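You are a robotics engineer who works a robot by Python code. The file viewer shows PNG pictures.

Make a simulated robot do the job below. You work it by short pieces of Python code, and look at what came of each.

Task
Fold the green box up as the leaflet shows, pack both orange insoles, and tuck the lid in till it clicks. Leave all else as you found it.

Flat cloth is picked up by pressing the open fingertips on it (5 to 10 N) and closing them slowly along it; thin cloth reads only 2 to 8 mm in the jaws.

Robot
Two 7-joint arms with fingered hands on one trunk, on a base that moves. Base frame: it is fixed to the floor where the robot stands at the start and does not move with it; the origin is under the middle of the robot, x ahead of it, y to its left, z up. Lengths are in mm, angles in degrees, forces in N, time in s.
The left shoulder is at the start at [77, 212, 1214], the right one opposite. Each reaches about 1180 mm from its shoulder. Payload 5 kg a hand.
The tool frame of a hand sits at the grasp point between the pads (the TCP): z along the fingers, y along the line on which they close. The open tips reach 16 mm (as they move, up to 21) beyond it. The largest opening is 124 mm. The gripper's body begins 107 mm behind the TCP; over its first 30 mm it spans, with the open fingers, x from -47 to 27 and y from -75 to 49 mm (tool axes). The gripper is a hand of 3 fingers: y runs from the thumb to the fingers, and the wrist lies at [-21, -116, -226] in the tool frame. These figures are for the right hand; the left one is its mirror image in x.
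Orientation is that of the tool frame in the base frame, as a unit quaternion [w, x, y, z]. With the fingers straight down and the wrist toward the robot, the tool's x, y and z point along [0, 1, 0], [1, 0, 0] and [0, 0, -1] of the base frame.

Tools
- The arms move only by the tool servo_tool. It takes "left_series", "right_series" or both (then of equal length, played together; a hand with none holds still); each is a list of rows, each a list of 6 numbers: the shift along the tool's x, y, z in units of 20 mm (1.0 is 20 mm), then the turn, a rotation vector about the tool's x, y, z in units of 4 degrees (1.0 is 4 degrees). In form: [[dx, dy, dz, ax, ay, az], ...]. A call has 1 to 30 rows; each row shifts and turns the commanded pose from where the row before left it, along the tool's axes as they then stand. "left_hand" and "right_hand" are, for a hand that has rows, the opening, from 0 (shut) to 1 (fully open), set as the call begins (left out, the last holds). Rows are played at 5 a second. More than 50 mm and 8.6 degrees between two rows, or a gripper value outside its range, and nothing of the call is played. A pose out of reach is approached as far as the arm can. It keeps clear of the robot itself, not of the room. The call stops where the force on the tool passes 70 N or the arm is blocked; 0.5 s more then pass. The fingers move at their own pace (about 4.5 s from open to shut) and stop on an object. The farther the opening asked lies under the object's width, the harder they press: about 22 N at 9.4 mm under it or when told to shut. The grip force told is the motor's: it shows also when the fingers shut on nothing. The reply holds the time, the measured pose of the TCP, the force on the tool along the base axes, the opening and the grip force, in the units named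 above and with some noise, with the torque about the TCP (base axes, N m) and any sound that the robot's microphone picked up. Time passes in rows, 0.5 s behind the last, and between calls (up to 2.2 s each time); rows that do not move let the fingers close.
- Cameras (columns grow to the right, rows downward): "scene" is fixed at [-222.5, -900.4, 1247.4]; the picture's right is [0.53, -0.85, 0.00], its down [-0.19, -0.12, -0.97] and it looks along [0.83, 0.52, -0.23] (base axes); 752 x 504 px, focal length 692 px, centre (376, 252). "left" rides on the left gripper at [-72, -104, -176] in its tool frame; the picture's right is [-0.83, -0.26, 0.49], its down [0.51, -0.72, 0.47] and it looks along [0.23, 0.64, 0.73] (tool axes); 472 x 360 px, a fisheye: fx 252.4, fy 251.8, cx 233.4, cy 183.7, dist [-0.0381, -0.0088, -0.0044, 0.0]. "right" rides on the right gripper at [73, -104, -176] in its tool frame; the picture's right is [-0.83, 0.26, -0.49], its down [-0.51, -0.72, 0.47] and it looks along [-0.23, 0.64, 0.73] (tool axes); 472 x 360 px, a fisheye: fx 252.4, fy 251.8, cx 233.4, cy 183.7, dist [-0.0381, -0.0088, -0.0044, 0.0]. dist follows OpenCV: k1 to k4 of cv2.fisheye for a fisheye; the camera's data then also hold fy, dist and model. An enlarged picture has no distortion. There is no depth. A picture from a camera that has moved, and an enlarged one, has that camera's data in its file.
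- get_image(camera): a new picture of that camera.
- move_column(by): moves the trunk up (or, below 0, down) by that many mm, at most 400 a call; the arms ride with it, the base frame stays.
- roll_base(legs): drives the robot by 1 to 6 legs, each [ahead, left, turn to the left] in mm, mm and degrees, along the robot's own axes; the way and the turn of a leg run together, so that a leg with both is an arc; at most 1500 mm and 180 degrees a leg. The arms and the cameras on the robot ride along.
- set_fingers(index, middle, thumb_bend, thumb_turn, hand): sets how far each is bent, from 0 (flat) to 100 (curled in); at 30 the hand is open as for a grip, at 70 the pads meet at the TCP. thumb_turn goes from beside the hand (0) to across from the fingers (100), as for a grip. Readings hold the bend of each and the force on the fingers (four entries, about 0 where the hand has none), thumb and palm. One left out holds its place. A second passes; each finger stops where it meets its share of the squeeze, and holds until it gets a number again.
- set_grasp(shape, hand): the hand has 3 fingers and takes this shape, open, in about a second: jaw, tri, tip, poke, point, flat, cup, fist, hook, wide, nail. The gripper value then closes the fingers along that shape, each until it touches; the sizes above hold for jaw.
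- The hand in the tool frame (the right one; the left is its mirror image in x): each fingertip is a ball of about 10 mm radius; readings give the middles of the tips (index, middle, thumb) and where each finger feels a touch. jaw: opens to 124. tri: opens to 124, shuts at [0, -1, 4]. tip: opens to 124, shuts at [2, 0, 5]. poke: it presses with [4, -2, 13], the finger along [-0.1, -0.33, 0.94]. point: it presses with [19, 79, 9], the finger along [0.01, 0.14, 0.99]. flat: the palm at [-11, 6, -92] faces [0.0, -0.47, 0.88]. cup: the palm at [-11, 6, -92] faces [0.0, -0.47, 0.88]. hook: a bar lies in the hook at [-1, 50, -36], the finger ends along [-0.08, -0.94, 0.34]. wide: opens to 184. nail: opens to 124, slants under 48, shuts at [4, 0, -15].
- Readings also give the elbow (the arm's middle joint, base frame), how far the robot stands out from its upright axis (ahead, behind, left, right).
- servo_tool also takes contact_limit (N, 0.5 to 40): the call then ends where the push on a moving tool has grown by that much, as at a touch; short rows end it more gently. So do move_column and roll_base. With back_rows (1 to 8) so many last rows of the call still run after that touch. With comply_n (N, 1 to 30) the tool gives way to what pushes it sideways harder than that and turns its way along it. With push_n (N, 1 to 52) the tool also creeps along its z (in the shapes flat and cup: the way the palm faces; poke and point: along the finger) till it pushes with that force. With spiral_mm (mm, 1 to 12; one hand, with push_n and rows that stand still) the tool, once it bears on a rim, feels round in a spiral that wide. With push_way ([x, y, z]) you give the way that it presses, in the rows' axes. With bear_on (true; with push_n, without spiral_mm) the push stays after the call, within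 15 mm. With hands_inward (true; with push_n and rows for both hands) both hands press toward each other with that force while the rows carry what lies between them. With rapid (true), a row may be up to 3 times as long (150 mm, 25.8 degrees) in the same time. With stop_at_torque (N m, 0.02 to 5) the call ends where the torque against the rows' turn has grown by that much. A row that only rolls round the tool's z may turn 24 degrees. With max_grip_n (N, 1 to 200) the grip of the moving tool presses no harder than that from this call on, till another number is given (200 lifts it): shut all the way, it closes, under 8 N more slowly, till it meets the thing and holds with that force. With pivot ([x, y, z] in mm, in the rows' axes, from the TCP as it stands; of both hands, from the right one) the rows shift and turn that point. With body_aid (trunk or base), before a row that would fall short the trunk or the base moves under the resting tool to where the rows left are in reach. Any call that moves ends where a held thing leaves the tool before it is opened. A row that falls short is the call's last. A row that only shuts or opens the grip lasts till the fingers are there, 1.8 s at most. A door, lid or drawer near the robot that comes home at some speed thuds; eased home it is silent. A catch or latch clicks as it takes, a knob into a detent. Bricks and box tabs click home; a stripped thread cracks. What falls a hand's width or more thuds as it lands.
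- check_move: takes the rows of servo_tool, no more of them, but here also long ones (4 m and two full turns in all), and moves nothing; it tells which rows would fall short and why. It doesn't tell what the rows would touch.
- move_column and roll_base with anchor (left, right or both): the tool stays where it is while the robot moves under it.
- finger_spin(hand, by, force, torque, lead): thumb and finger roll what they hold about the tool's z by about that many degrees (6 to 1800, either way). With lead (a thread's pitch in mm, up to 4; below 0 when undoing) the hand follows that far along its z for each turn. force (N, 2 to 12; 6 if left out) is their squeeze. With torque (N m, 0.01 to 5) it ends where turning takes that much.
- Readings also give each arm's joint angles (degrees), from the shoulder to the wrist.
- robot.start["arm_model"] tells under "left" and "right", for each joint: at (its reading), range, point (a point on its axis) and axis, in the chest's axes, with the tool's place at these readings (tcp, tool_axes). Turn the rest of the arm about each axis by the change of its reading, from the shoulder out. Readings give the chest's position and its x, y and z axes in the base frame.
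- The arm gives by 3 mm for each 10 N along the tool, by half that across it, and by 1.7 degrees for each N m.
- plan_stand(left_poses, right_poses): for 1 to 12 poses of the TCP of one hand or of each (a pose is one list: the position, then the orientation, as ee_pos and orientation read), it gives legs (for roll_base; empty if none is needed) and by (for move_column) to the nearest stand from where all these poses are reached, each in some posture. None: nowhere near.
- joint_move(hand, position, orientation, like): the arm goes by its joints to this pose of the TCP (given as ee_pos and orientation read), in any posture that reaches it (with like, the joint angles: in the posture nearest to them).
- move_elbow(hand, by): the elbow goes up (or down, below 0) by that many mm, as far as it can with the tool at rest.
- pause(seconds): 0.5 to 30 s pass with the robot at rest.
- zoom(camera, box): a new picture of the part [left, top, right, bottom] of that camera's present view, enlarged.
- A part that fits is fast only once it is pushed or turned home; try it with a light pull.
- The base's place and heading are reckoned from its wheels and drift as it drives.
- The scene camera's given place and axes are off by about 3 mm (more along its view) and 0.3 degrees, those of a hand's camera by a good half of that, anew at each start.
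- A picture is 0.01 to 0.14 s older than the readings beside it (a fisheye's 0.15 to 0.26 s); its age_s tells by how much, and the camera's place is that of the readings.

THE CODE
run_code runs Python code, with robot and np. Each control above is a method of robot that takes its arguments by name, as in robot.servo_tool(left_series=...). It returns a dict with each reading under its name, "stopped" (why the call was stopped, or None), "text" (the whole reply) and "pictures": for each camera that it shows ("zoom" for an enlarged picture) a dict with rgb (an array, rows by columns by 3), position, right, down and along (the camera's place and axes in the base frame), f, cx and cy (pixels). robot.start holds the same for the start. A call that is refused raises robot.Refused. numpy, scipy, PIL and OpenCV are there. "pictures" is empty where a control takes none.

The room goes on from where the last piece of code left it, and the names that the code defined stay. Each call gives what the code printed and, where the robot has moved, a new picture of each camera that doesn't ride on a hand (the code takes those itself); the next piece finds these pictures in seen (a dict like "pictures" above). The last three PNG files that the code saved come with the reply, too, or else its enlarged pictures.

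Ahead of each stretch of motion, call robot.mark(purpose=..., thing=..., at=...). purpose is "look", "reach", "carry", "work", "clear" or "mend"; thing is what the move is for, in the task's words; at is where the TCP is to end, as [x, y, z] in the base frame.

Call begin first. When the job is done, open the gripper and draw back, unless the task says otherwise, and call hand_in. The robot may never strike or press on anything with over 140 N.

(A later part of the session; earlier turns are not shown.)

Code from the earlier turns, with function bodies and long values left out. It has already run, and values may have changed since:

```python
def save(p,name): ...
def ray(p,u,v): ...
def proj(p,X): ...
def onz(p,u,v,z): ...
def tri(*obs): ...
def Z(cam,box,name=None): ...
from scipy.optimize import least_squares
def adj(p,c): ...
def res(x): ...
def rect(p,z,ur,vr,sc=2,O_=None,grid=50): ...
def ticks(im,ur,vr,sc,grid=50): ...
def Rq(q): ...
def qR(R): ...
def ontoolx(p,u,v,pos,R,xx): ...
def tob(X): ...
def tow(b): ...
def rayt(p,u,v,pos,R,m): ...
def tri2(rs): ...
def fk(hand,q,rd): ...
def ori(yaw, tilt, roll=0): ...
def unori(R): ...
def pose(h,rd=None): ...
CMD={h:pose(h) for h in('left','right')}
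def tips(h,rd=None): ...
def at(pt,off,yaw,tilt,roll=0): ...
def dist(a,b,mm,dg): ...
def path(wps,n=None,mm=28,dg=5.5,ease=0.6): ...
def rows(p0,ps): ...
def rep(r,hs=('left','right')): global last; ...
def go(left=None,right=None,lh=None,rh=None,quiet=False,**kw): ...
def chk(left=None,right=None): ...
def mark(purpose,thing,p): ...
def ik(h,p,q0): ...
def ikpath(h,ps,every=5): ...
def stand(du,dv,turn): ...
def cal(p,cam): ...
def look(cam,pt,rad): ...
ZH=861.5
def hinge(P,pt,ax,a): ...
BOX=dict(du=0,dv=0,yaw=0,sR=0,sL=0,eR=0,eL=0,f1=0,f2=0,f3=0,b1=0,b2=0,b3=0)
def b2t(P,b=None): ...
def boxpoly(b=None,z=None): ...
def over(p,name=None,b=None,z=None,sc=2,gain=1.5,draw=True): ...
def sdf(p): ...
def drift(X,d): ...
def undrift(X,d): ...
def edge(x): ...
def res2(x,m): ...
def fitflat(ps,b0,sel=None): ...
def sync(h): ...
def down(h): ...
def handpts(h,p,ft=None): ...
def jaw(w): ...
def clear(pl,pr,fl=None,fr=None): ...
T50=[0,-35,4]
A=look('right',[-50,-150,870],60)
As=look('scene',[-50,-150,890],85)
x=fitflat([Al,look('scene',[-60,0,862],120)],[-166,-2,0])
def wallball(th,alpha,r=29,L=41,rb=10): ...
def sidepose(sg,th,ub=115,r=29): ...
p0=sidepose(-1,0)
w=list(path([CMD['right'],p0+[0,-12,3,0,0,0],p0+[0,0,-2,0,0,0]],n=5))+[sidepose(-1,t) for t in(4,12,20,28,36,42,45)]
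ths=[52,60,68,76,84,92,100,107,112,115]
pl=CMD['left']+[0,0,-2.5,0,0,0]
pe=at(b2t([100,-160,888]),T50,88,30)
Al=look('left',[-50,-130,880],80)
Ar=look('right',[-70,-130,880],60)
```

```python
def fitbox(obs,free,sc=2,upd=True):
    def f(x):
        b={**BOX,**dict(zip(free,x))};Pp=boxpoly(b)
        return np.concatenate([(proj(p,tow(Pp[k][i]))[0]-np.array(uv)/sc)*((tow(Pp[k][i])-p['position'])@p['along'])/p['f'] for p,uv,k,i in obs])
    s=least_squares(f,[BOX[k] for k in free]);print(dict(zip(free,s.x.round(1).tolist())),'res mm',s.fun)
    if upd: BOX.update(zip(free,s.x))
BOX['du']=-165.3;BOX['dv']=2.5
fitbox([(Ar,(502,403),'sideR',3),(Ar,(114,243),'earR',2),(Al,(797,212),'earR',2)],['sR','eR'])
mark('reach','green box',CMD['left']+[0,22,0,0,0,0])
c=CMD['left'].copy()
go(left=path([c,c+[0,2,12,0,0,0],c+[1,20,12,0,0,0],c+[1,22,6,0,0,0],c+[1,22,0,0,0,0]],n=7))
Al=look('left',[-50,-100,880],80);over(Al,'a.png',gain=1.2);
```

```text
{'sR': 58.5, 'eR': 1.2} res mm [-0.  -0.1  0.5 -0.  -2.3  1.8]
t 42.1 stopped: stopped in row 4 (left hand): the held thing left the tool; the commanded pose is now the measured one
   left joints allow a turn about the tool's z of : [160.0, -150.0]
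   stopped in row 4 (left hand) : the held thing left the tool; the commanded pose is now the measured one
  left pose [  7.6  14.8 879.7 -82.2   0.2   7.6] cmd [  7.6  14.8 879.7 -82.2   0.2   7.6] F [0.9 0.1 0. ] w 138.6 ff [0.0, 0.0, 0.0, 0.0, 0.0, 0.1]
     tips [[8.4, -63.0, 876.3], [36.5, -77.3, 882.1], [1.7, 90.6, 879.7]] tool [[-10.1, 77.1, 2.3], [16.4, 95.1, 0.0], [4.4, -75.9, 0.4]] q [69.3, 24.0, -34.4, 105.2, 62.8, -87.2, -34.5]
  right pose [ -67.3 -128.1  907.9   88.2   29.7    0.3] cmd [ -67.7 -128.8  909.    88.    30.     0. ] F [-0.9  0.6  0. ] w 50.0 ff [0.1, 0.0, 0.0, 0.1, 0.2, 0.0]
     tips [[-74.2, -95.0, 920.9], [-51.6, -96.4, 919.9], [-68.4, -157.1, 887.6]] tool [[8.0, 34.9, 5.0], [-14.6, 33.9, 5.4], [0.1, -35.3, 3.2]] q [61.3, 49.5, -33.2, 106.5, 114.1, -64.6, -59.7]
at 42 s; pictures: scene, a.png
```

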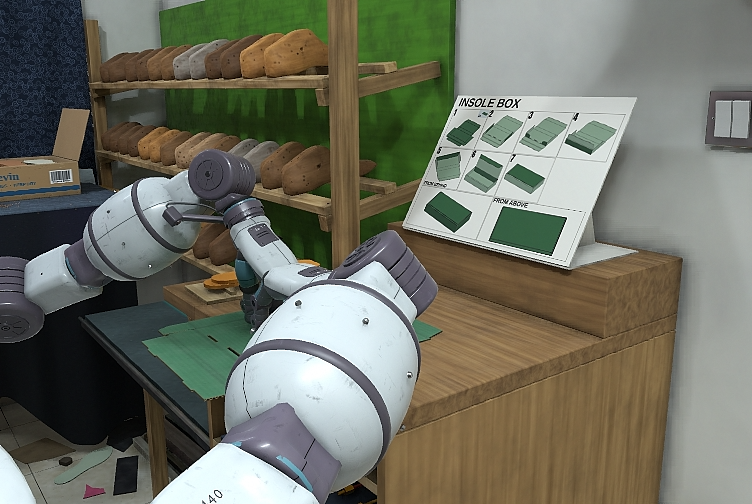

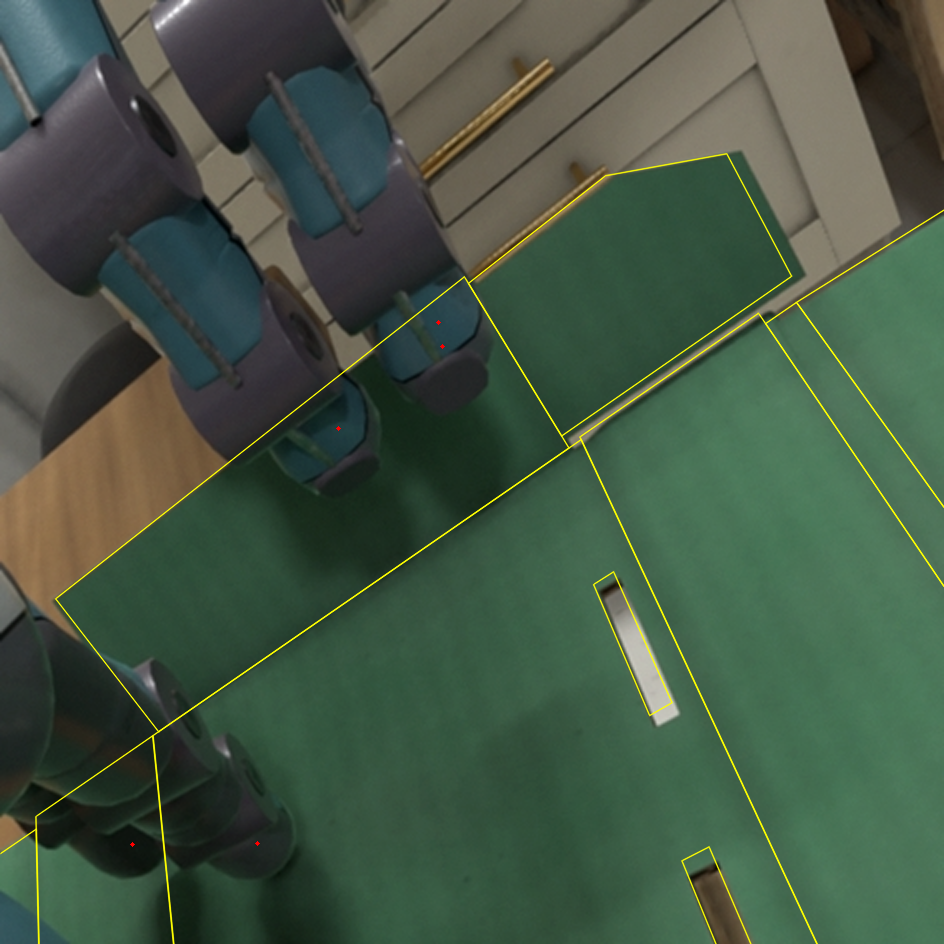

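```python
go(left=path([CMD['left'],c+[3,23,9,0,0,0],c+[3,24,0,0,0,0]],n=5))
Al=look('left',[-50,-80,870],90)
BOX.update(du=-166.5,dv=4.5,eR=0)
def sidepose(sg,th,ub=115,r=29):
    tilt=np.interp(th,[0,45,90,130,160],[50,46,36,26,18]);s,h=wallball(th,48,r)
    return at(b2t([ub,sg*(132+s),ZH+h]),T50,-sg*np.interp(th,[0,130],[90,97])+BOX['yaw'],tilt)
print([clear(pose('left'),sidepose(-1,t)) for t in(130,145,158)])
over(Al,'a.png',gain=1.2);
```

```text
t 43.6 stopped: None
   left_touch : [[-10.1, 76.4, 8.9], None, [3.8, -77.0, 9.4]]
   left joints allow a turn about the tool's z of : [160.0, -160.0]
  left pose [  9.9  26.8 874.5 -82.1   0.6   7.6] cmd [ 10.   27.8 867.6 -82.3   0.    7.8] F [ 0.8 -0.7  9. ] w 138.4 ff [6.5, 0.0, 0.0, 0.1, 2.6, 0.0]
     tips [[11.5, -49.5, 872.3], [39.0, -65.2, 877.7], [3.9, 102.6, 873.8]] tool [[-9.2, 75.8, 1.8], [16.4, 95.1, 0.0], [4.4, -75.9, 0.4]] q [68.4, 25.1, -33.7, 104.8, 63.6, -86.2, -36.2]
  right pose [ -65.5 -128.6  908.3   88.1   29.8    0.2] cmd [ -67.7 -128.8  909.    88.    30.     0. ] F [ 0.4 -0.5  0.3] w 50.0 ff [0.0, 0.0, 0.0, 0.1, 0.2, 0.0]
     tips [[-72.4, -95.5, 921.3], [-49.8, -96.9, 920.4], [-66.6, -157.6, 888.0]] tool [[8.0, 34.9, 5.0], [-14.6, 33.9, 5.4], [0.1, -35.3, 3.2]] q [61.3, 49.5, -33.2, 106.4, 114.1, -64.6, -59.7]
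[(24, 3, 6), (19, 8, 5), (15, 3, 5)]
at 44 s; pictures: scene, a.png
```

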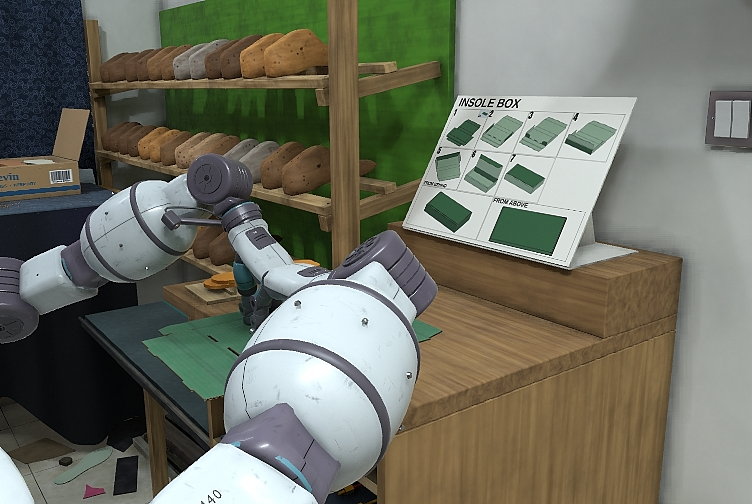

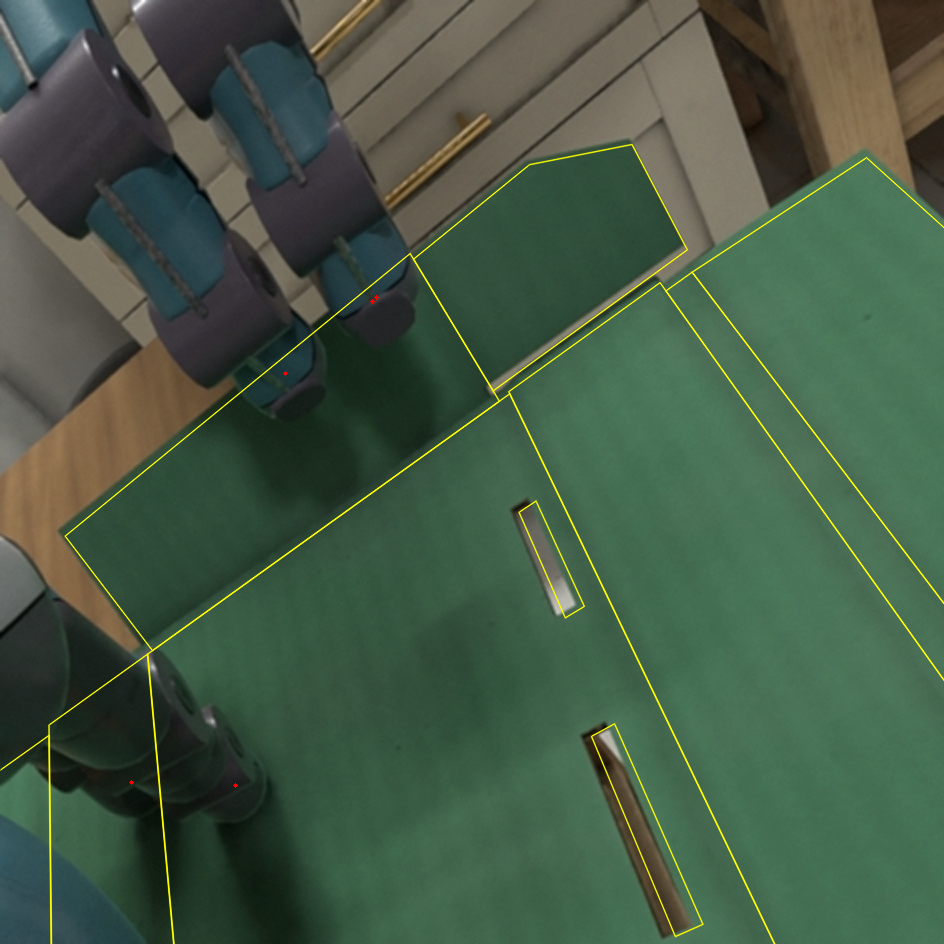

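```python
BOX.update(du=-165.5,dv=3.5)
ths=[70,85,100,112,124,135,144,151,155]
mark('work','right side wall of the green box',sidepose(-1,155))
pl=CMD['left']+[0,0,-1.5,0,0,0]
go(right=[sidepose(-1,t,ub=min(115,107+4*i)) for i,t in enumerate(ths)],left=[pl]*len(ths))
BOX['sR']=148
Al=look('left',[-50,-100,880],80);Ar=look('right',[-70,-110,880],60)
over(Al,'a.png',gain=1.2);over(Ar,'b.png',gain=1.2);
```

```text
Traceback (most recent call last):
  File "code36", line 6, in <module>
    go(right=[sidepose(-1,t,ub=min(115,107+4*i)) for i,t in enumerate(ths)],left=[pl]*len(ths))
    ~~^^^^^^^^^^^^^^^^^^^^^^^^^^^^^^^^^^^^^^^^^^^^^^^^^^^^^^^^^^^^^^^^^^^^^^^^^^^^^^^^^^^^^^^^^
  File "code15", line 50, in go
    r=robot.servo_tool(**a,**kw)
Refused: row 1 steps farther than a row can; nothing moved
at 44 s; pictures: scene
```

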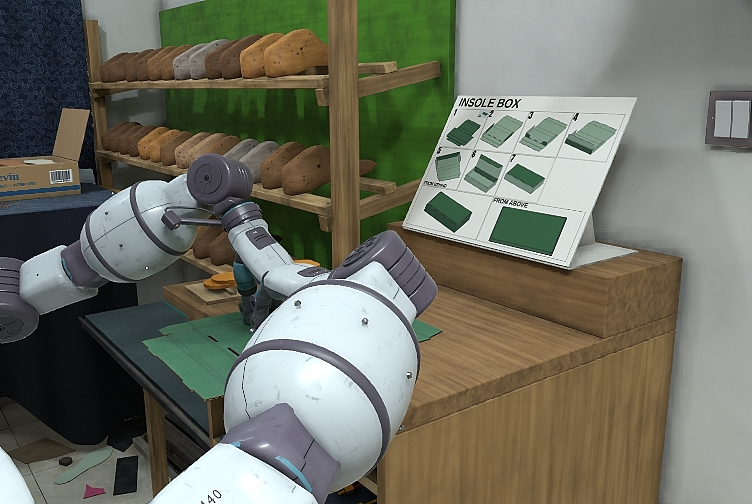

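```python
def sidepose(sg,th,ub=115,r=29,tmax=90):
    tilt=min(tmax,np.interp(th,[0,45,90,130,160],[50,46,36,26,20]));s,h=wallball(th,48,r)
    return at(b2t([ub,sg*(132+s),ZH+h]),T50,-sg*np.interp(th,[0,130],[90,97])+BOX['yaw'],tilt)
ths=[66,82,98,112,124,135,144,151,155]
go(right=[sidepose(-1,t,ub=min(115,109+3*i),tmax=32) for i,t in enumerate(ths)],left=[pl]*len(ths))
BOX['sR']=148
Al=look('left',[-50,-100,880],80);Ar=look('right',[-70,-110,880],60)
over(Al,'a.png',gain=1.2);over(Ar,'b.png',gain=1.2);
```

```text
t 45.9 stopped: None
   left_touch : [[-11.4, 78.2, 9.3], None, [4.1, -78.1, 9.0]]
   right_touch : [None, None, [-7.3, -41.3, 15.2]]
   left joints allow a turn about the tool's z of : [160.0, -150.0]
   right joints allow a turn about the tool's z of : [190.0, -140.0]
  left pose [ 11.3  25.6 872.5 -81.8   1.    7.7] cmd [ 10.   27.8 866.1 -82.3   0.    7.8] F [ 2.5  3.1 11.3] w 138.9 ff [8.6, 0.0, 0.0, 0.0, 3.3, 0.0]
     tips [[12.8, -50.9, 870.5], [40.8, -66.2, 876.3], [5.2, 102.1, 871.9]] tool [[-9.6, 75.9, 2.0], [16.4, 95.1, 0.0], [4.7, -76.6, -0.1]] q [68.2, 25.1, -33.5, 104.8, 63.5, -85.9, -36.1]
  right pose [-54.3 -76.4 903.   95.7  19.9   0.3] cmd [-55.6 -75.4 900.5  96.1  21.    0. ] F [ -3.2 -10.9   6.1] w 51.4 ff [0.0, 0.0, 0.1, 0.0, 12.0, 0.0]
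     tips [[-65.6, -42.9, 910.3], [-43.0, -41.4, 909.4], [-51.4, -111.8, 886.8]] tool [[8.0, 34.9, 5.0], [-14.6, 33.9, 5.4], [0.5, -38.9, 3.1]] q [71.5, 42.6, -41.6, 103.6, 105.4, -72.7, -54.5]
at 46 s; pictures: scene, a.png, b.png
```

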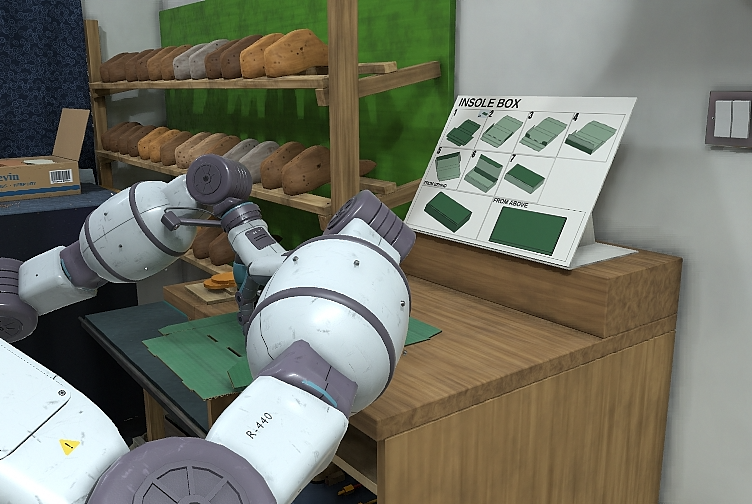

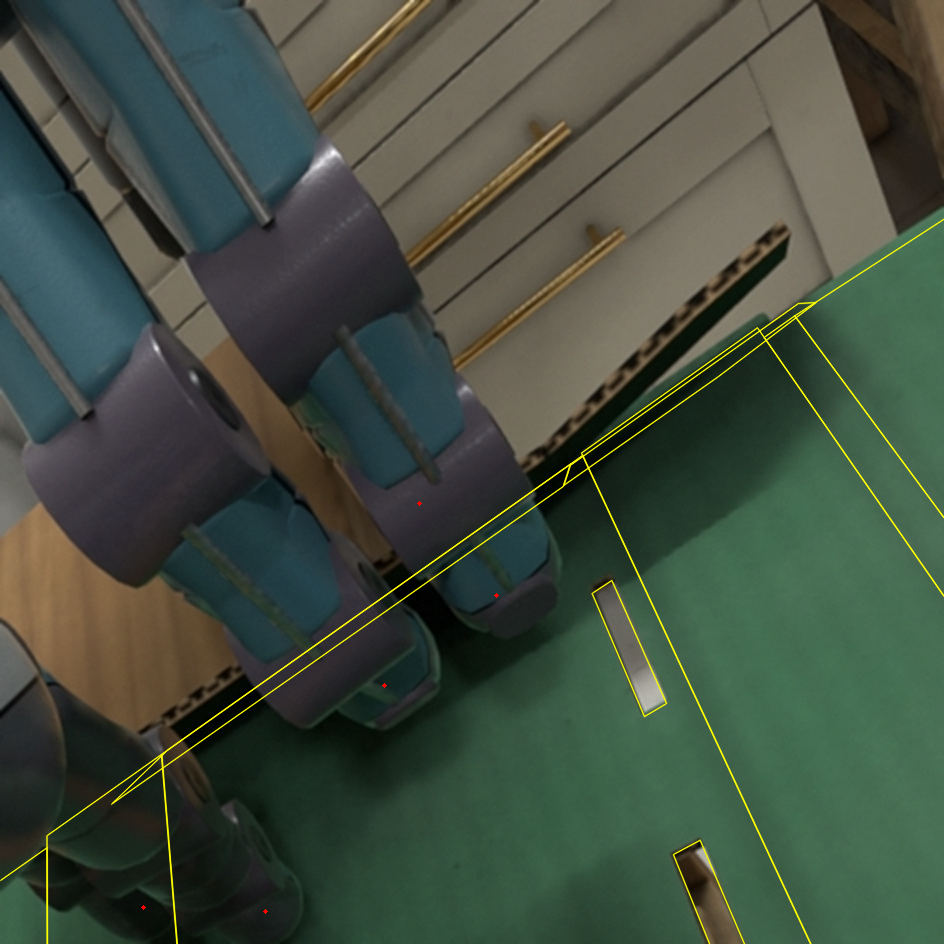

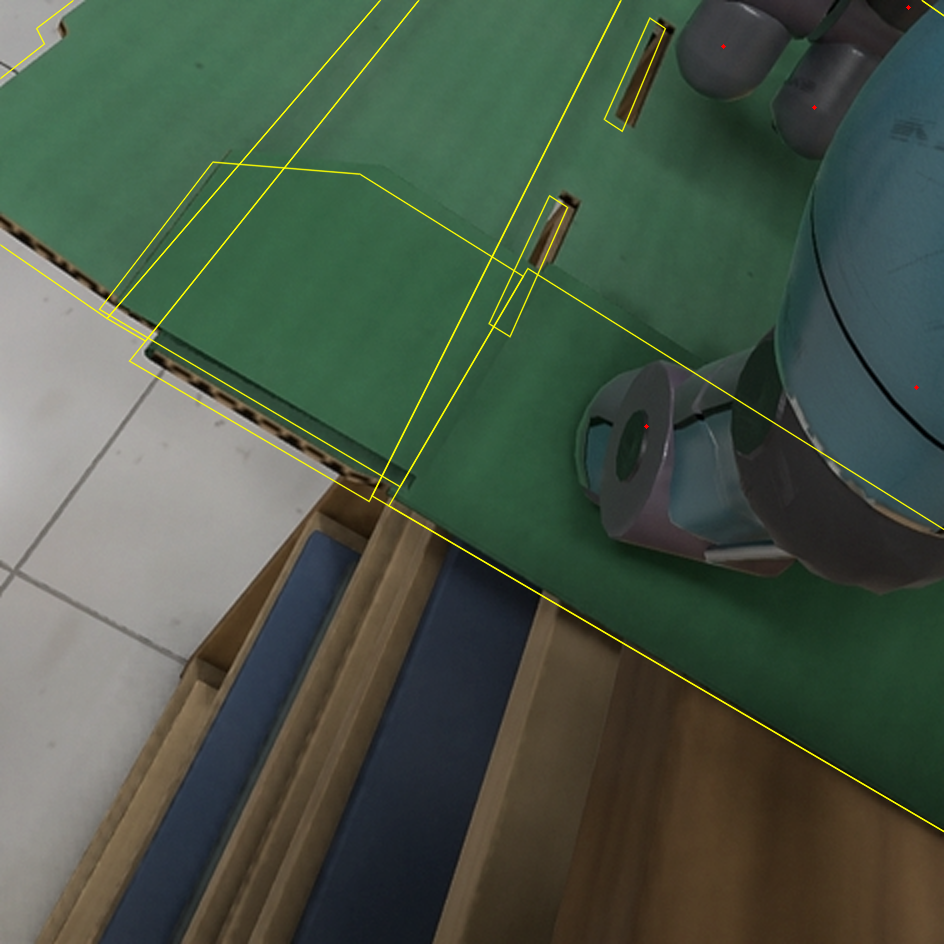

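```python
fitbox([(Al,(783,229),'earR',2),(Al,(660,352),'earR',3),(Ar,(234,150),'earR',2)],['sR'])
pe=at(b2t([66,-156,886]),T50,88,25)
mark('reach','right ear of the green box',pe)
go(right=path([CMD['right'],sidepose(-1,125,tmax=25),at(b2t([108,-148,892]),T50,92,25),at(b2t([90,-157,888]),T50,90,25),pe],n=9))
BOX['sR']=80
Al=look('left',[-50,-130,880],80);Ar=look('right',[-90,-130,880],60)
over(Al,'a.png',gain=1.2);over(Ar,'b.png',gain=1.2);
```

```text
{'sR': 130.7} res mm [ 1.5  5.2  4.3 -6.3 -4.1  1. ]
t 48.2 stopped: None
   left_touch : [[-12.1, 77.9, 9.5], None, [4.0, -76.1, 8.5]]
   right joints allow a turn about the tool's z of : [190.0, -150.0]
  left pose [ 11.5  26.1 872.4 -81.8   1.    7.7] cmd [ 10.   27.8 866.1 -82.3   0.    7.8] F [ 2.   0.1 12.9] w 139.3 ff [8.1, 0.0, 0.1, 0.0, 3.9, 0.0]
     tips [[13.0, -50.4, 870.4], [40.9, -65.7, 876.2], [5.3, 102.6, 871.8]] tool [[-9.6, 75.9, 2.0], [16.4, 95.1, 0.0], [4.7, -76.6, -0.1]] q [68.2, 25.0, -33.6, 104.8, 63.5, -85.9, -36.0]
  right pose [-100.4 -121.4  904.7   88.3   24.8    0.3] cmd [-100.9 -121.1  904.4   88.    25.     0. ] F [-0.   0.3 -0.7] w 49.3 ff [0.0, 0.0, 0.1, 0.0, 0.0, 0.0]
     tips [[-107.3, -87.4, 914.8], [-84.7, -88.8, 914.0], [-100.6, -151.7, 885.9]] tool [[8.0, 34.9, 5.0], [-14.6, 33.9, 5.4], [-0.8, -35.4, 4.3]] q [61.3, 52.4, -35.4, 112.7, 109.6, -62.9, -54.1]
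at 48 s; pictures: scene, a.png, b.png
```

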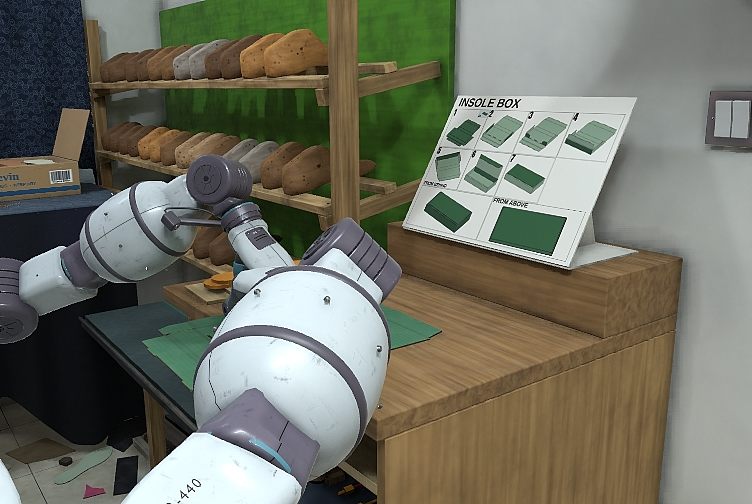

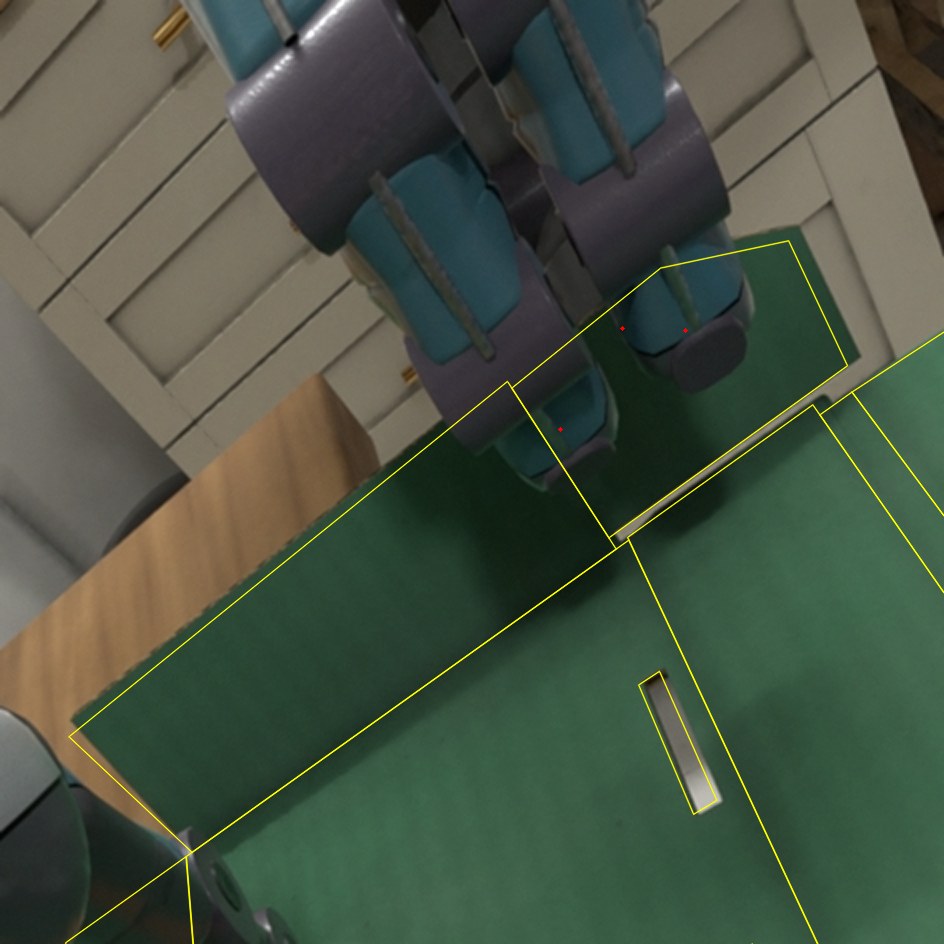

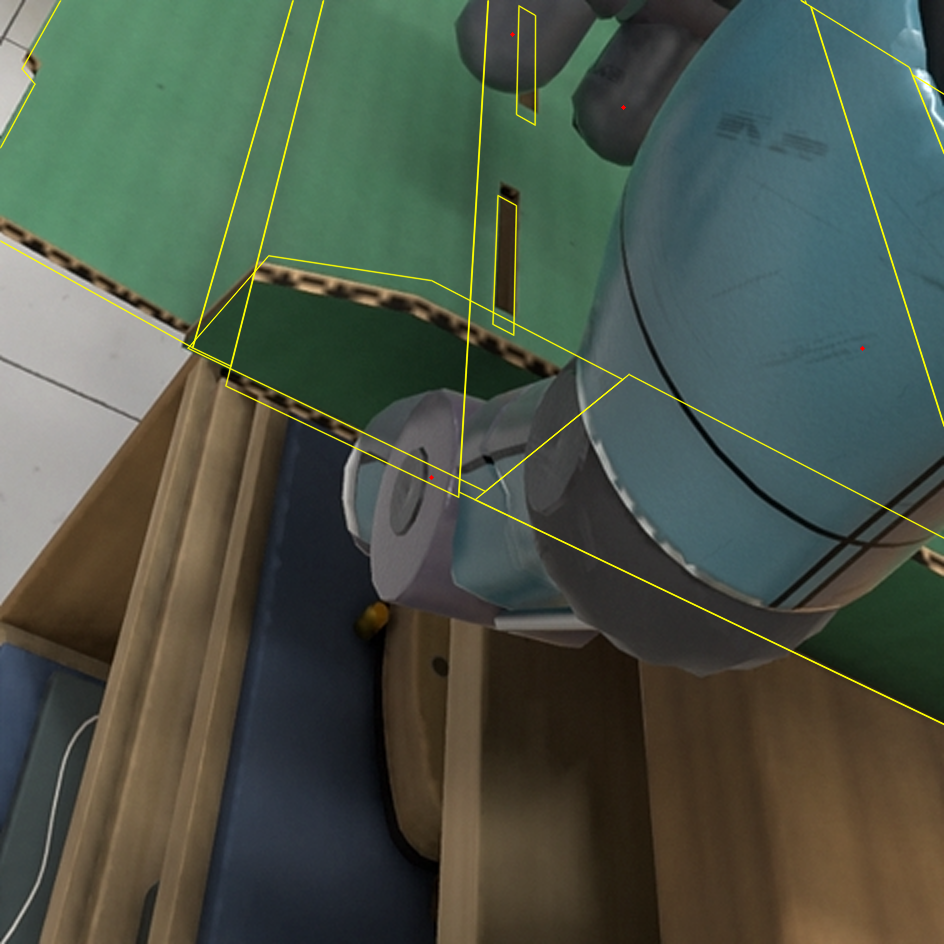

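```python
fitbox([(Ar,(258,270),'earR',2),(Ar,(415,302),'earR',3),(Ar,(502,184),'s2',0),(Ar,(519,192),'s2',1),(Al,(643,682),'s2',1),(Al,(665,668),'s2',0)],['sR','du','dv'])
def earball(sg,e,sa=79,r=35,hh=22,rb=11):
    a=np.radians(sa);e=np.radians(e);rh=np.array([0,sg*np.cos(a),np.sin(a)]);n=np.array([0,-sg*np.sin(a),np.cos(a)]);f=np.array([-1.,0,0])
    return b2t(np.array([89,sg*132,ZH])+hh*rh+r*(f*np.cos(e)+n*np.sin(e))-rb*(-f*np.sin(e)+n*np.cos(e)))
def earpose(sg,e):
    return at(earball(sg,e),T50,-sg*np.interp(e,[0,135],[88,82]),np.interp(e,[0,135],[24,10]),sg*np.interp(e,[0,90,135],[2,16,20]))
es=[0,15,32,49,66,83,100,114,126,134,138]
print([clear(pose('left'),earpose(-1,e)) for e in es]);chk(right=[earpose(-1,e) for e in es])
if min(clear(pose('left'),earpose(-1,e))[0] for e in es)>8:
    mark('work','right ear of the green box',earpose(-1,138))
    go(right=[earpose(-1,e) for e in es])
    BOX['eR']=135
    Al=look('left',[-60,-110,880],80);Ar=look('right',[-70,-110,880],60)
    over(Al,'a.png',gain=1.2);over(Ar,'b.png',gain=1.2);
```

```text
{'sR': 99.9, 'du': -169.2, 'dv': -14.4} res mm [-3.   1.8 -1.1 -1.5 -4.3 11.8 -3.8 12.3  7.  10.   7.   9.9]
[(94, 3, 6), (92, 3, 6), (86, 3, 6), (78, 8, 5), (69, 8, 5), (59, 8, 5), (48, 3, 6), (39, 3, 6), (31, 3, 6), (27, 3, 6), (25, 3, 6)]
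every row is in reach
right fingertips at the last pose, as now bent (base frame): [[472.0, -255.0, 897.0], [490.0, -266.0, 905.0], [448.0, -322.0, 889.0]]
t 50.8 stopped: None
   left_touch : [[-11.8, 78.0, 9.4], None, [3.7, -76.9, 9.0]]
   right_touch : [None, None, [-6.7, -43.9, 7.8]]
   right joints allow a turn about the tool's z of : [170.0, -210.0]
  left pose [ 11.5  26.  872.4 -81.8   1.    7.7] cmd [ 10.   27.8 866.1 -82.3   0.    7.8] F [ 1.5  0.1 11. ] w 139.3 ff [8.0, 0.0, 0.0, 0.0, 3.9, 0.1]
     tips [[13.0, -50.5, 870.4], [40.9, -65.8, 876.2], [5.4, 102.5, 871.8]] tool [[-9.6, 75.9, 2.0], [16.4, 95.1, 0.0], [4.7, -76.6, -0.1]] q [68.3, 25.0, -33.6, 104.8, 63.5, -86.0, -36.0]
  right pose [-61.4 -84.3 899.1  82.1   9.7 -19.8] cmd [-61.9 -85.  898.5  82.   10.  -20. ] F [-0.2  1.5  0.1] w 49.3 ff [0.1, 0.0, 0.0, 0.0, 0.7, 0.0]
     tips [[-64.4, -48.3, 897.3], [-43.2, -52.2, 904.4], [-60.6, -117.9, 889.8]] tool [[8.0, 34.9, 5.0], [-14.6, 33.9, 5.4], [-2.0, -34.5, 4.9]] q [67.7, 49.7, -43.5, 122.7, 73.3, -58.7, -36.6]
at 51 s; pictures: scene, a.png, b.png
```

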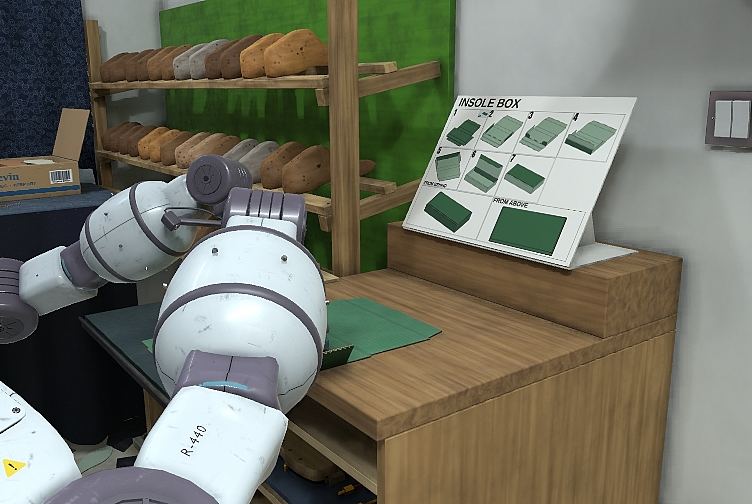

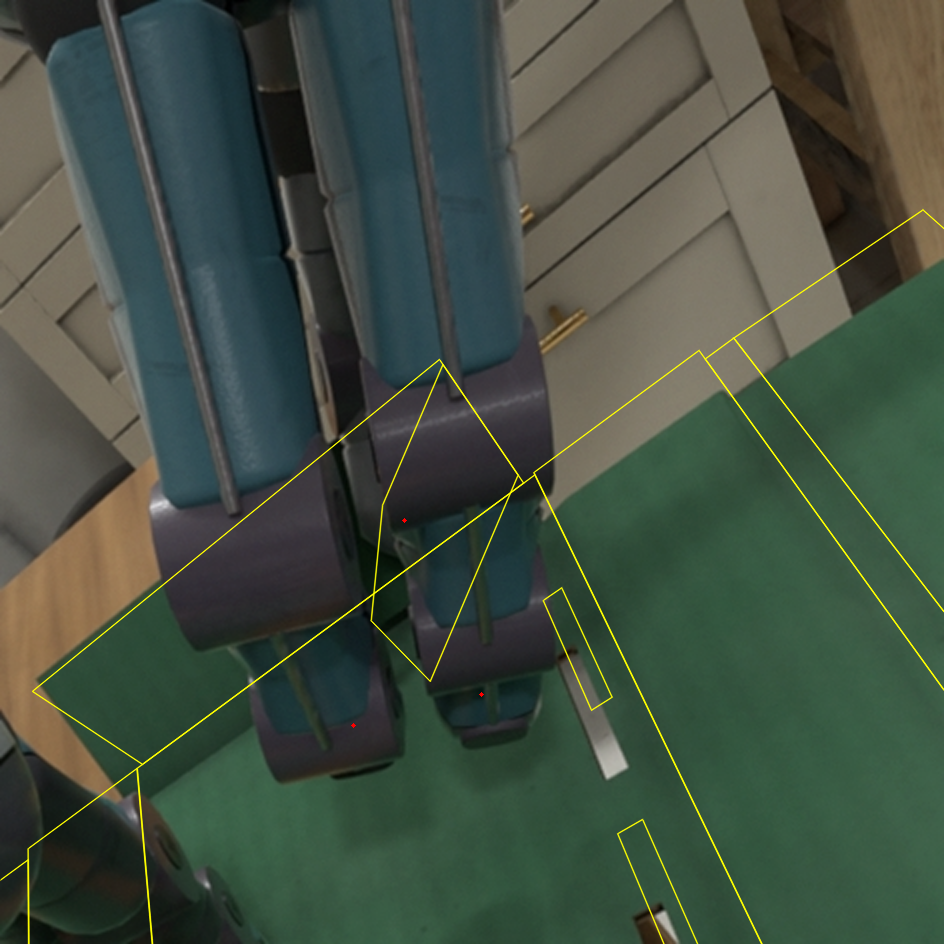

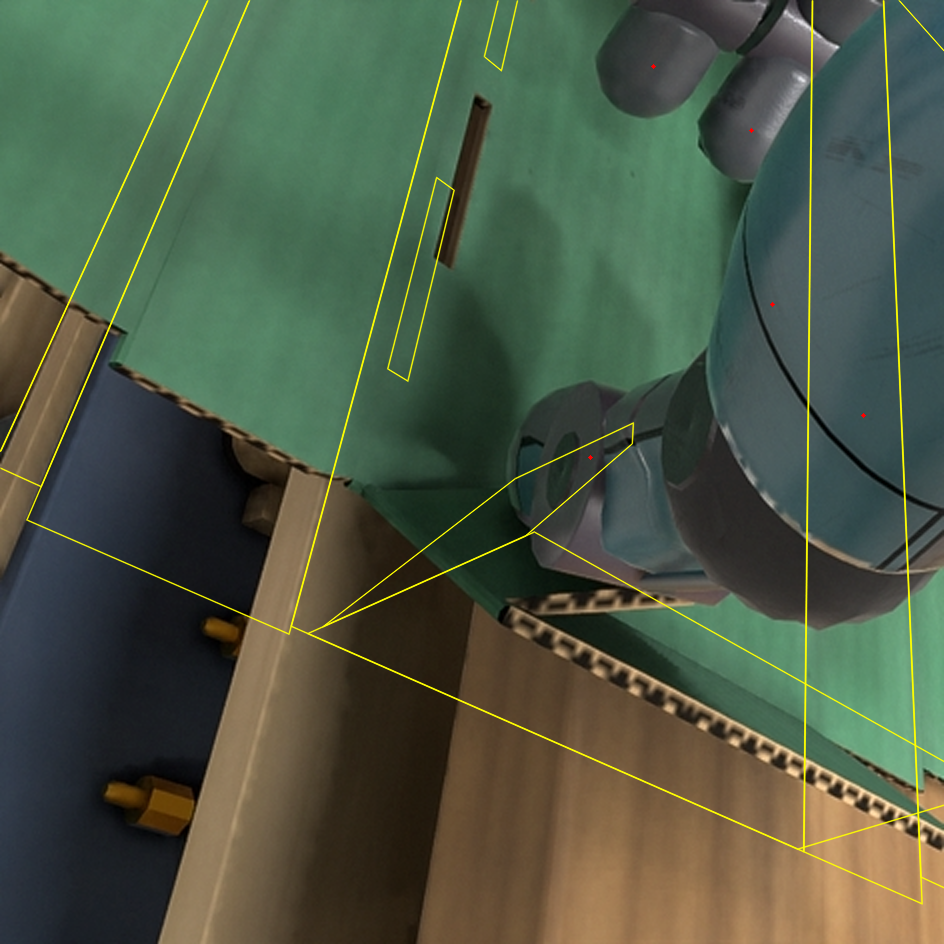

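```python
BOX.update(du=-165.8,dv=3.5,sR=72,eR=75)
pw=at(b2t([72,-112,930]),T50,82,6,-12)
mark('clear','right ear of the green box',pw)
go(right=path([CMD['right'],at(b2t([85,-106,897]),T50,82,9,-18),at(b2t([72,-106,912]),T50,82,8,-15),pw],n=6))
Al=look('left',[-60,-110,880],80);Ar=look('right',[-70,-110,880],60)
over(Al,'a.png',gain=1.2);over(Ar,'b.png',gain=1.2);
```

```text
t 52.6 stopped: None
   left_touch : [[-12.2, 78.1, 9.2], None, [5.1, -76.8, 8.6]]
   right joints allow a turn about the tool's z of : [100.0, -180.0]
  left pose [ 11.5  26.  872.4 -81.8   0.9   7.7] cmd [ 10.   27.8 866.1 -82.3   0.    7.8] F [ 1.   0.8 11.6] w 139.3 ff [8.2, 0.0, 0.0, 0.0, 3.8, 0.0]
     tips [[13.0, -50.5, 870.3], [41.0, -65.8, 876.0], [5.4, 102.5, 872.0]] tool [[-9.6, 75.9, 2.0], [16.4, 95.1, 0.0], [4.7, -76.6, -0.1]] q [68.3, 25.0, -33.6, 104.8, 63.5, -86.0, -36.0]
  right pose [-92.1 -72.9 937.3  82.3   5.9 -11.9] cmd [-92.3 -73.  937.5  82.    6.  -12. ] F [0.  0.5 0.1] w 50.5 ff [0.0, 0.0, 0.1, 0.1, 0.0, 0.0]
     tips [[-94.9, -37.0, 934.3], [-73.0, -40.9, 938.5], [-96.0, -107.8, 930.0]] tool [[8.0, 34.9, 5.0], [-14.6, 33.9, 5.4], [0.7, -35.7, 3.7]] q [73.6, 47.8, -43.9, 124.6, 77.3, -69.2, -26.8]
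at 53 s; pictures: scene, a.png, b.png
```

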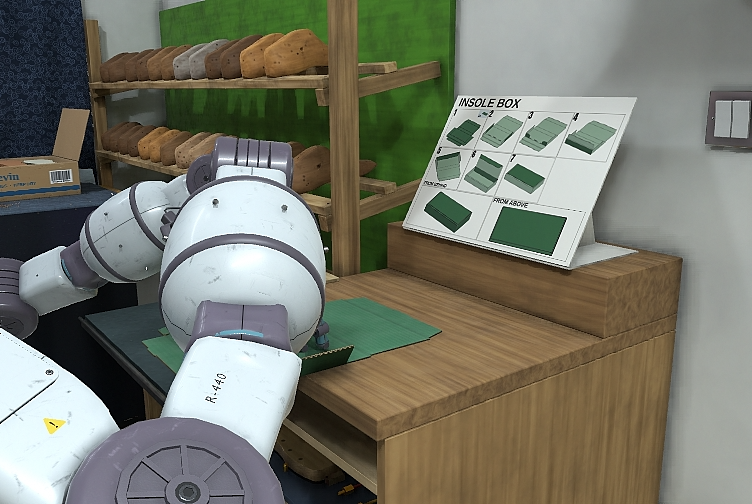

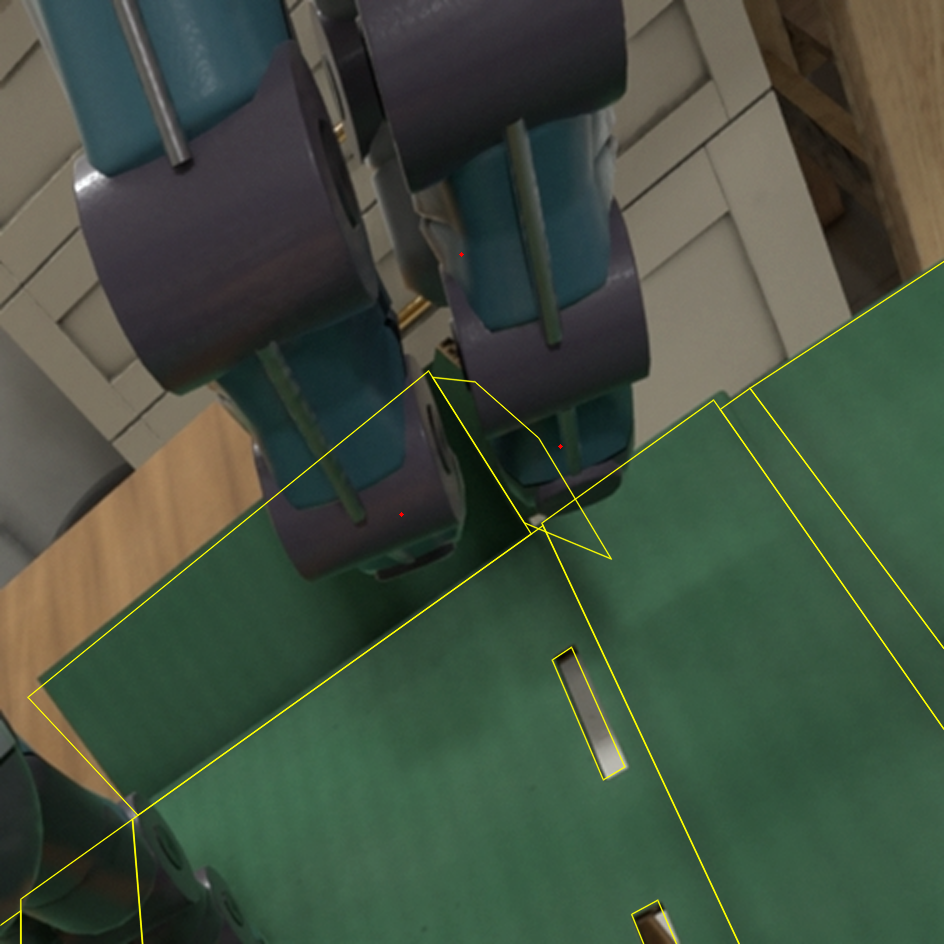

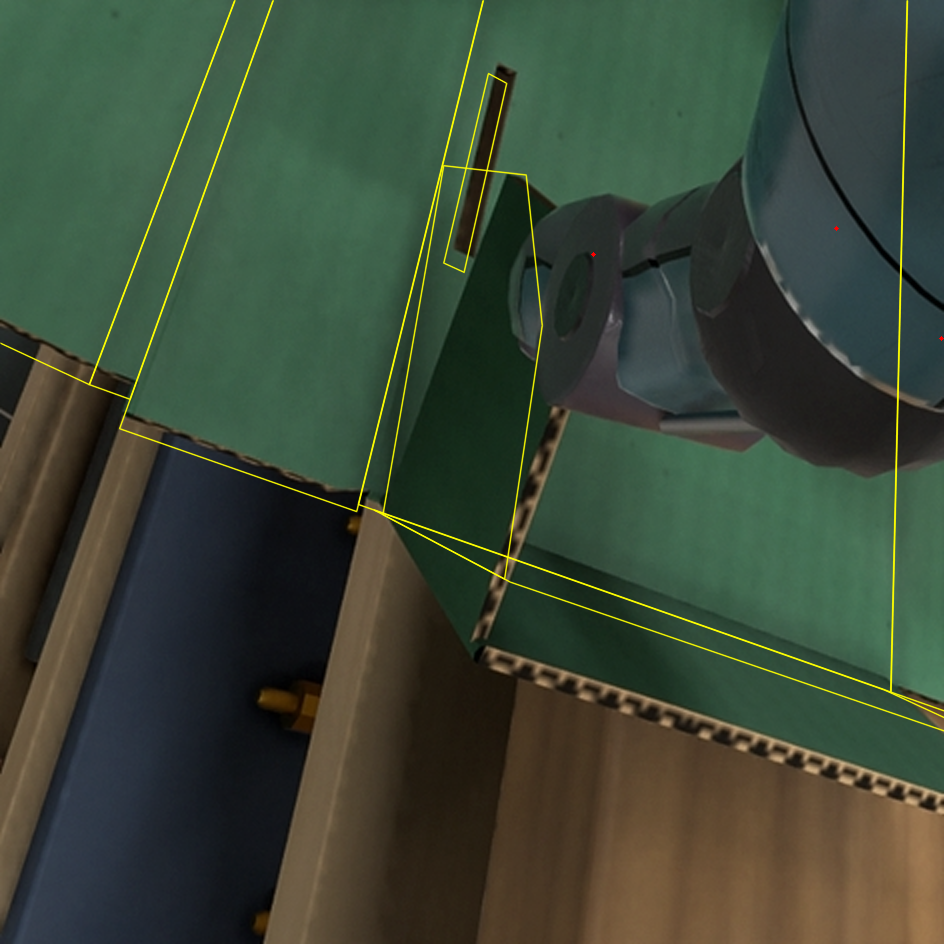

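```python
keep=dict(BOX)
fitbox([(Ar,(497,64),'s2',0),(Ar,(517,73),'s2',1),(Ar,(455,248),'s2',3),(Ar,(482,655),'sideR',3),(Ar,(510,173),'earR',1)],['sR','eR','du','dv'])
BOX.update(du=-165.2,dv=4.5)
As=look('scene',[20,-140,880],50);over(As,'a.png',sc=1.4)
c=CMD['left'].copy()
Lp=at(b2t([113,196,870]),T50,-90,50)
mark('reach','left side wall of the green box',Lp)
go(left=path([c,c+[0,0,24,0,0,0]],n=3))
```

```text
{'sR': 55.0, 'eR': 78.3, 'du': -164.0, 'dv': 6.6} res mm [ 0.2 -0.4 -0.2 -0.2 -0.   0.1  0.2 -0.2 -0.2  0.8]
t 53.5 stopped: stopped in row 3 (left hand): the held thing left the tool; the commanded pose is now the measured one
   left joints allow a turn about the tool's z of : [160.0, -110.0]
   stopped in row 3 (left hand) : the held thing left the tool; the commanded pose is now the measured one
  left pose [ 11.5  26.4 889.4 -82.2   0.1   7.5] cmd [ 11.5  26.4 889.4 -82.2   0.1   7.5] F [-0.  -0.4  0.1] w 137.0 ff [0.1, 0.0, 0.0, 0.0, 0.0, 0.0]
     tips [[13.0, -48.3, 885.7], [40.4, -65.6, 891.6], [4.9, 102.2, 889.9]] tool [[-9.0, 74.2, 2.6], [16.4, 95.1, 0.0], [3.8, -76.0, -0.1]] q [69.9, 25.0, -33.6, 105.3, 64.1, -87.9, -34.9]
  right pose [-91.6 -73.1 938.   82.3   5.9 -11.8] cmd [-92.3 -73.  937.5  82.    6.  -12. ] F [-0.4  0.3  0. ] w 50.5 ff [0.0, 0.0, 0.0, 0.0, 0.0, 0.0]
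     tips [[-94.4, -37.2, 935.0], [-72.5, -41.1, 939.1], [-95.5, -108.0, 930.7]] tool [[8.0, 34.9, 5.0], [-14.6, 33.9, 5.4], [0.7, -35.7, 3.7]] q [73.6, 47.7, -43.9, 124.6, 77.3, -69.2, -26.8]
at 54 s; pictures: scene, a.png
```

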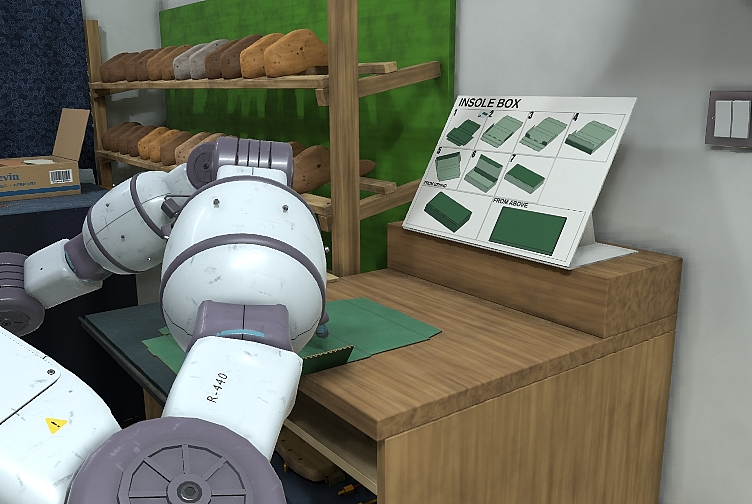

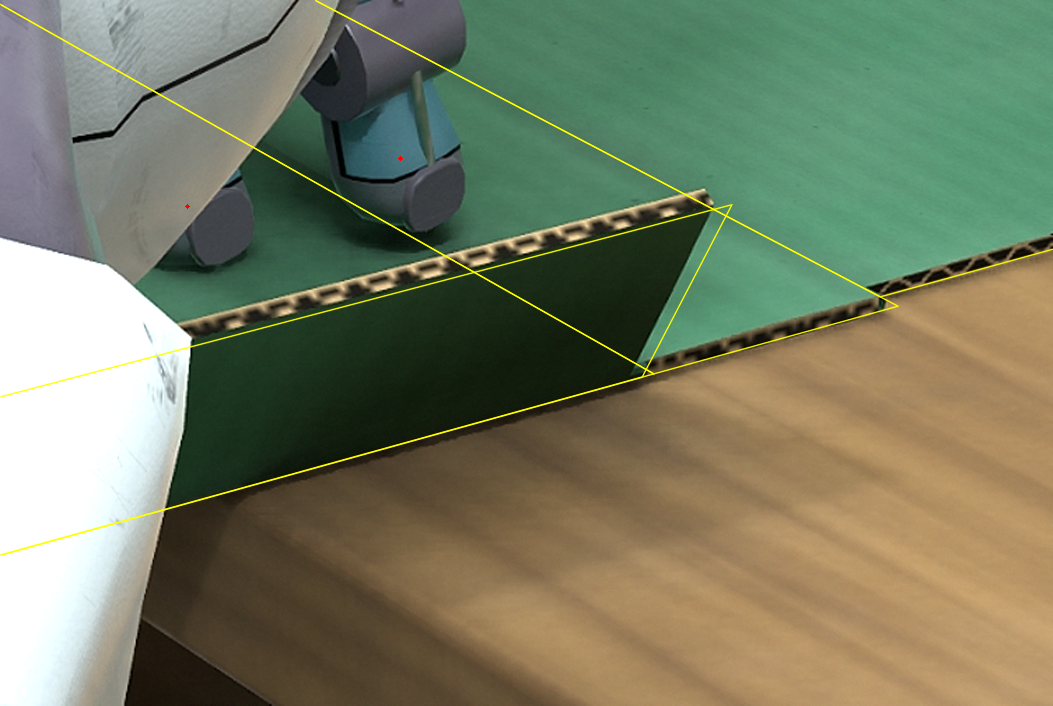

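```python
Lp=at(b2t([113,196,872]),T50,-86,43)
Rhold=np.array([10,-19,866.1,81,0,-7.8])
n=16
pl=path([CMD['left'],[-15,120,920,-84,20,3],Lp+[0,0,14,0,-2,0],Lp],n=n)
pr=path([CMD['right'],[-55,-55,935,82,4,-10],Rhold+[-6,-3,42,0,0,0]],n=n-3);pr=[CMD['right']]*3+list(pr)
cl=[clear(a,b,fr=jaw(min(124,50+5.5*i)))[0] for i,(a,b) in enumerate(zip(pl,pr))];print(cl)
chk(left=list(pl)+[sidepose(1,0,tmax=43),sidepose(1,90),sidepose(1,145),earpose(1,0),earpose(1,70),earpose(1,138)])
if min(cl)>10:
    go(left=pl,right=pr,lh=50/124,rh=1.0,quiet=True)
    r=robot.set_fingers(hand='right',index=27,middle=19,thumb_bend=17);rep(r)
```

```text
[42, 46, 49, 47, 42, 35, 30, 29, 26, 29, 36, 45, 51, 55, 57, 58]
every row is in reach
left fingertips at the last pose, as now bent (base frame): [[497.0, -211.0, 906.0], [514.0, -235.0, 920.0], [550.0, -71.0, 888.0]]
t 57.8 stopped: None
   left joints allow a turn about the tool's z of : [130.0, -210.0]
   right joints allow a turn about the tool's z of : [100.0, -160.0]
t 59.1 stopped: None
   left_mean force : [-0.04, 0.12, 0.06]
   right_mean force : [0.09, 0.11, -0.06]
  left pose [-47.9 178.1 899.2 -85.8  42.7  -0.1] cmd [-47.5 178.2 898.8 -86.   43.    0. ] F [-0.   0.3  0.3] w 50.0 ff [0.0, 0.1, 0.0, 0.0, 0.1, 0.1]
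     tips [[-53.6, 148.8, 918.6], [-29.3, 150.7, 918.9], [-49.8, 201.9, 872.7]] tool [[-7.9, 34.3, 5.3], [16.5, 34.5, 4.9], [-0.1, -35.5, 3.3]] q [46.4, 30.4, -2.0, 99.7, 108.5, -83.5, -63.6]
  right pose [  3.3 -20.6 908.3  81.4  -0.1  -7.7] cmd [  4.  -22.  908.1  81.    0.   -7.8] F [-0.2 -0.2  0.3] w 140.5 ff [0.0, 0.1, 0.0, 0.0, 0.1, 0.0]
     tips [[5.9, 52.7, 903.7], [32.9, 70.4, 910.4], [-8.5, -101.1, 909.5]] tool [[8.9, 72.9, 3.3], [-15.8, 94.4, -0.1], [-0.5, -81.4, -1.0]] q [81.9, 34.4, -50.5, 106.6, 73.6, -75.7, -27.6]
at 59 s; pictures: scene
```

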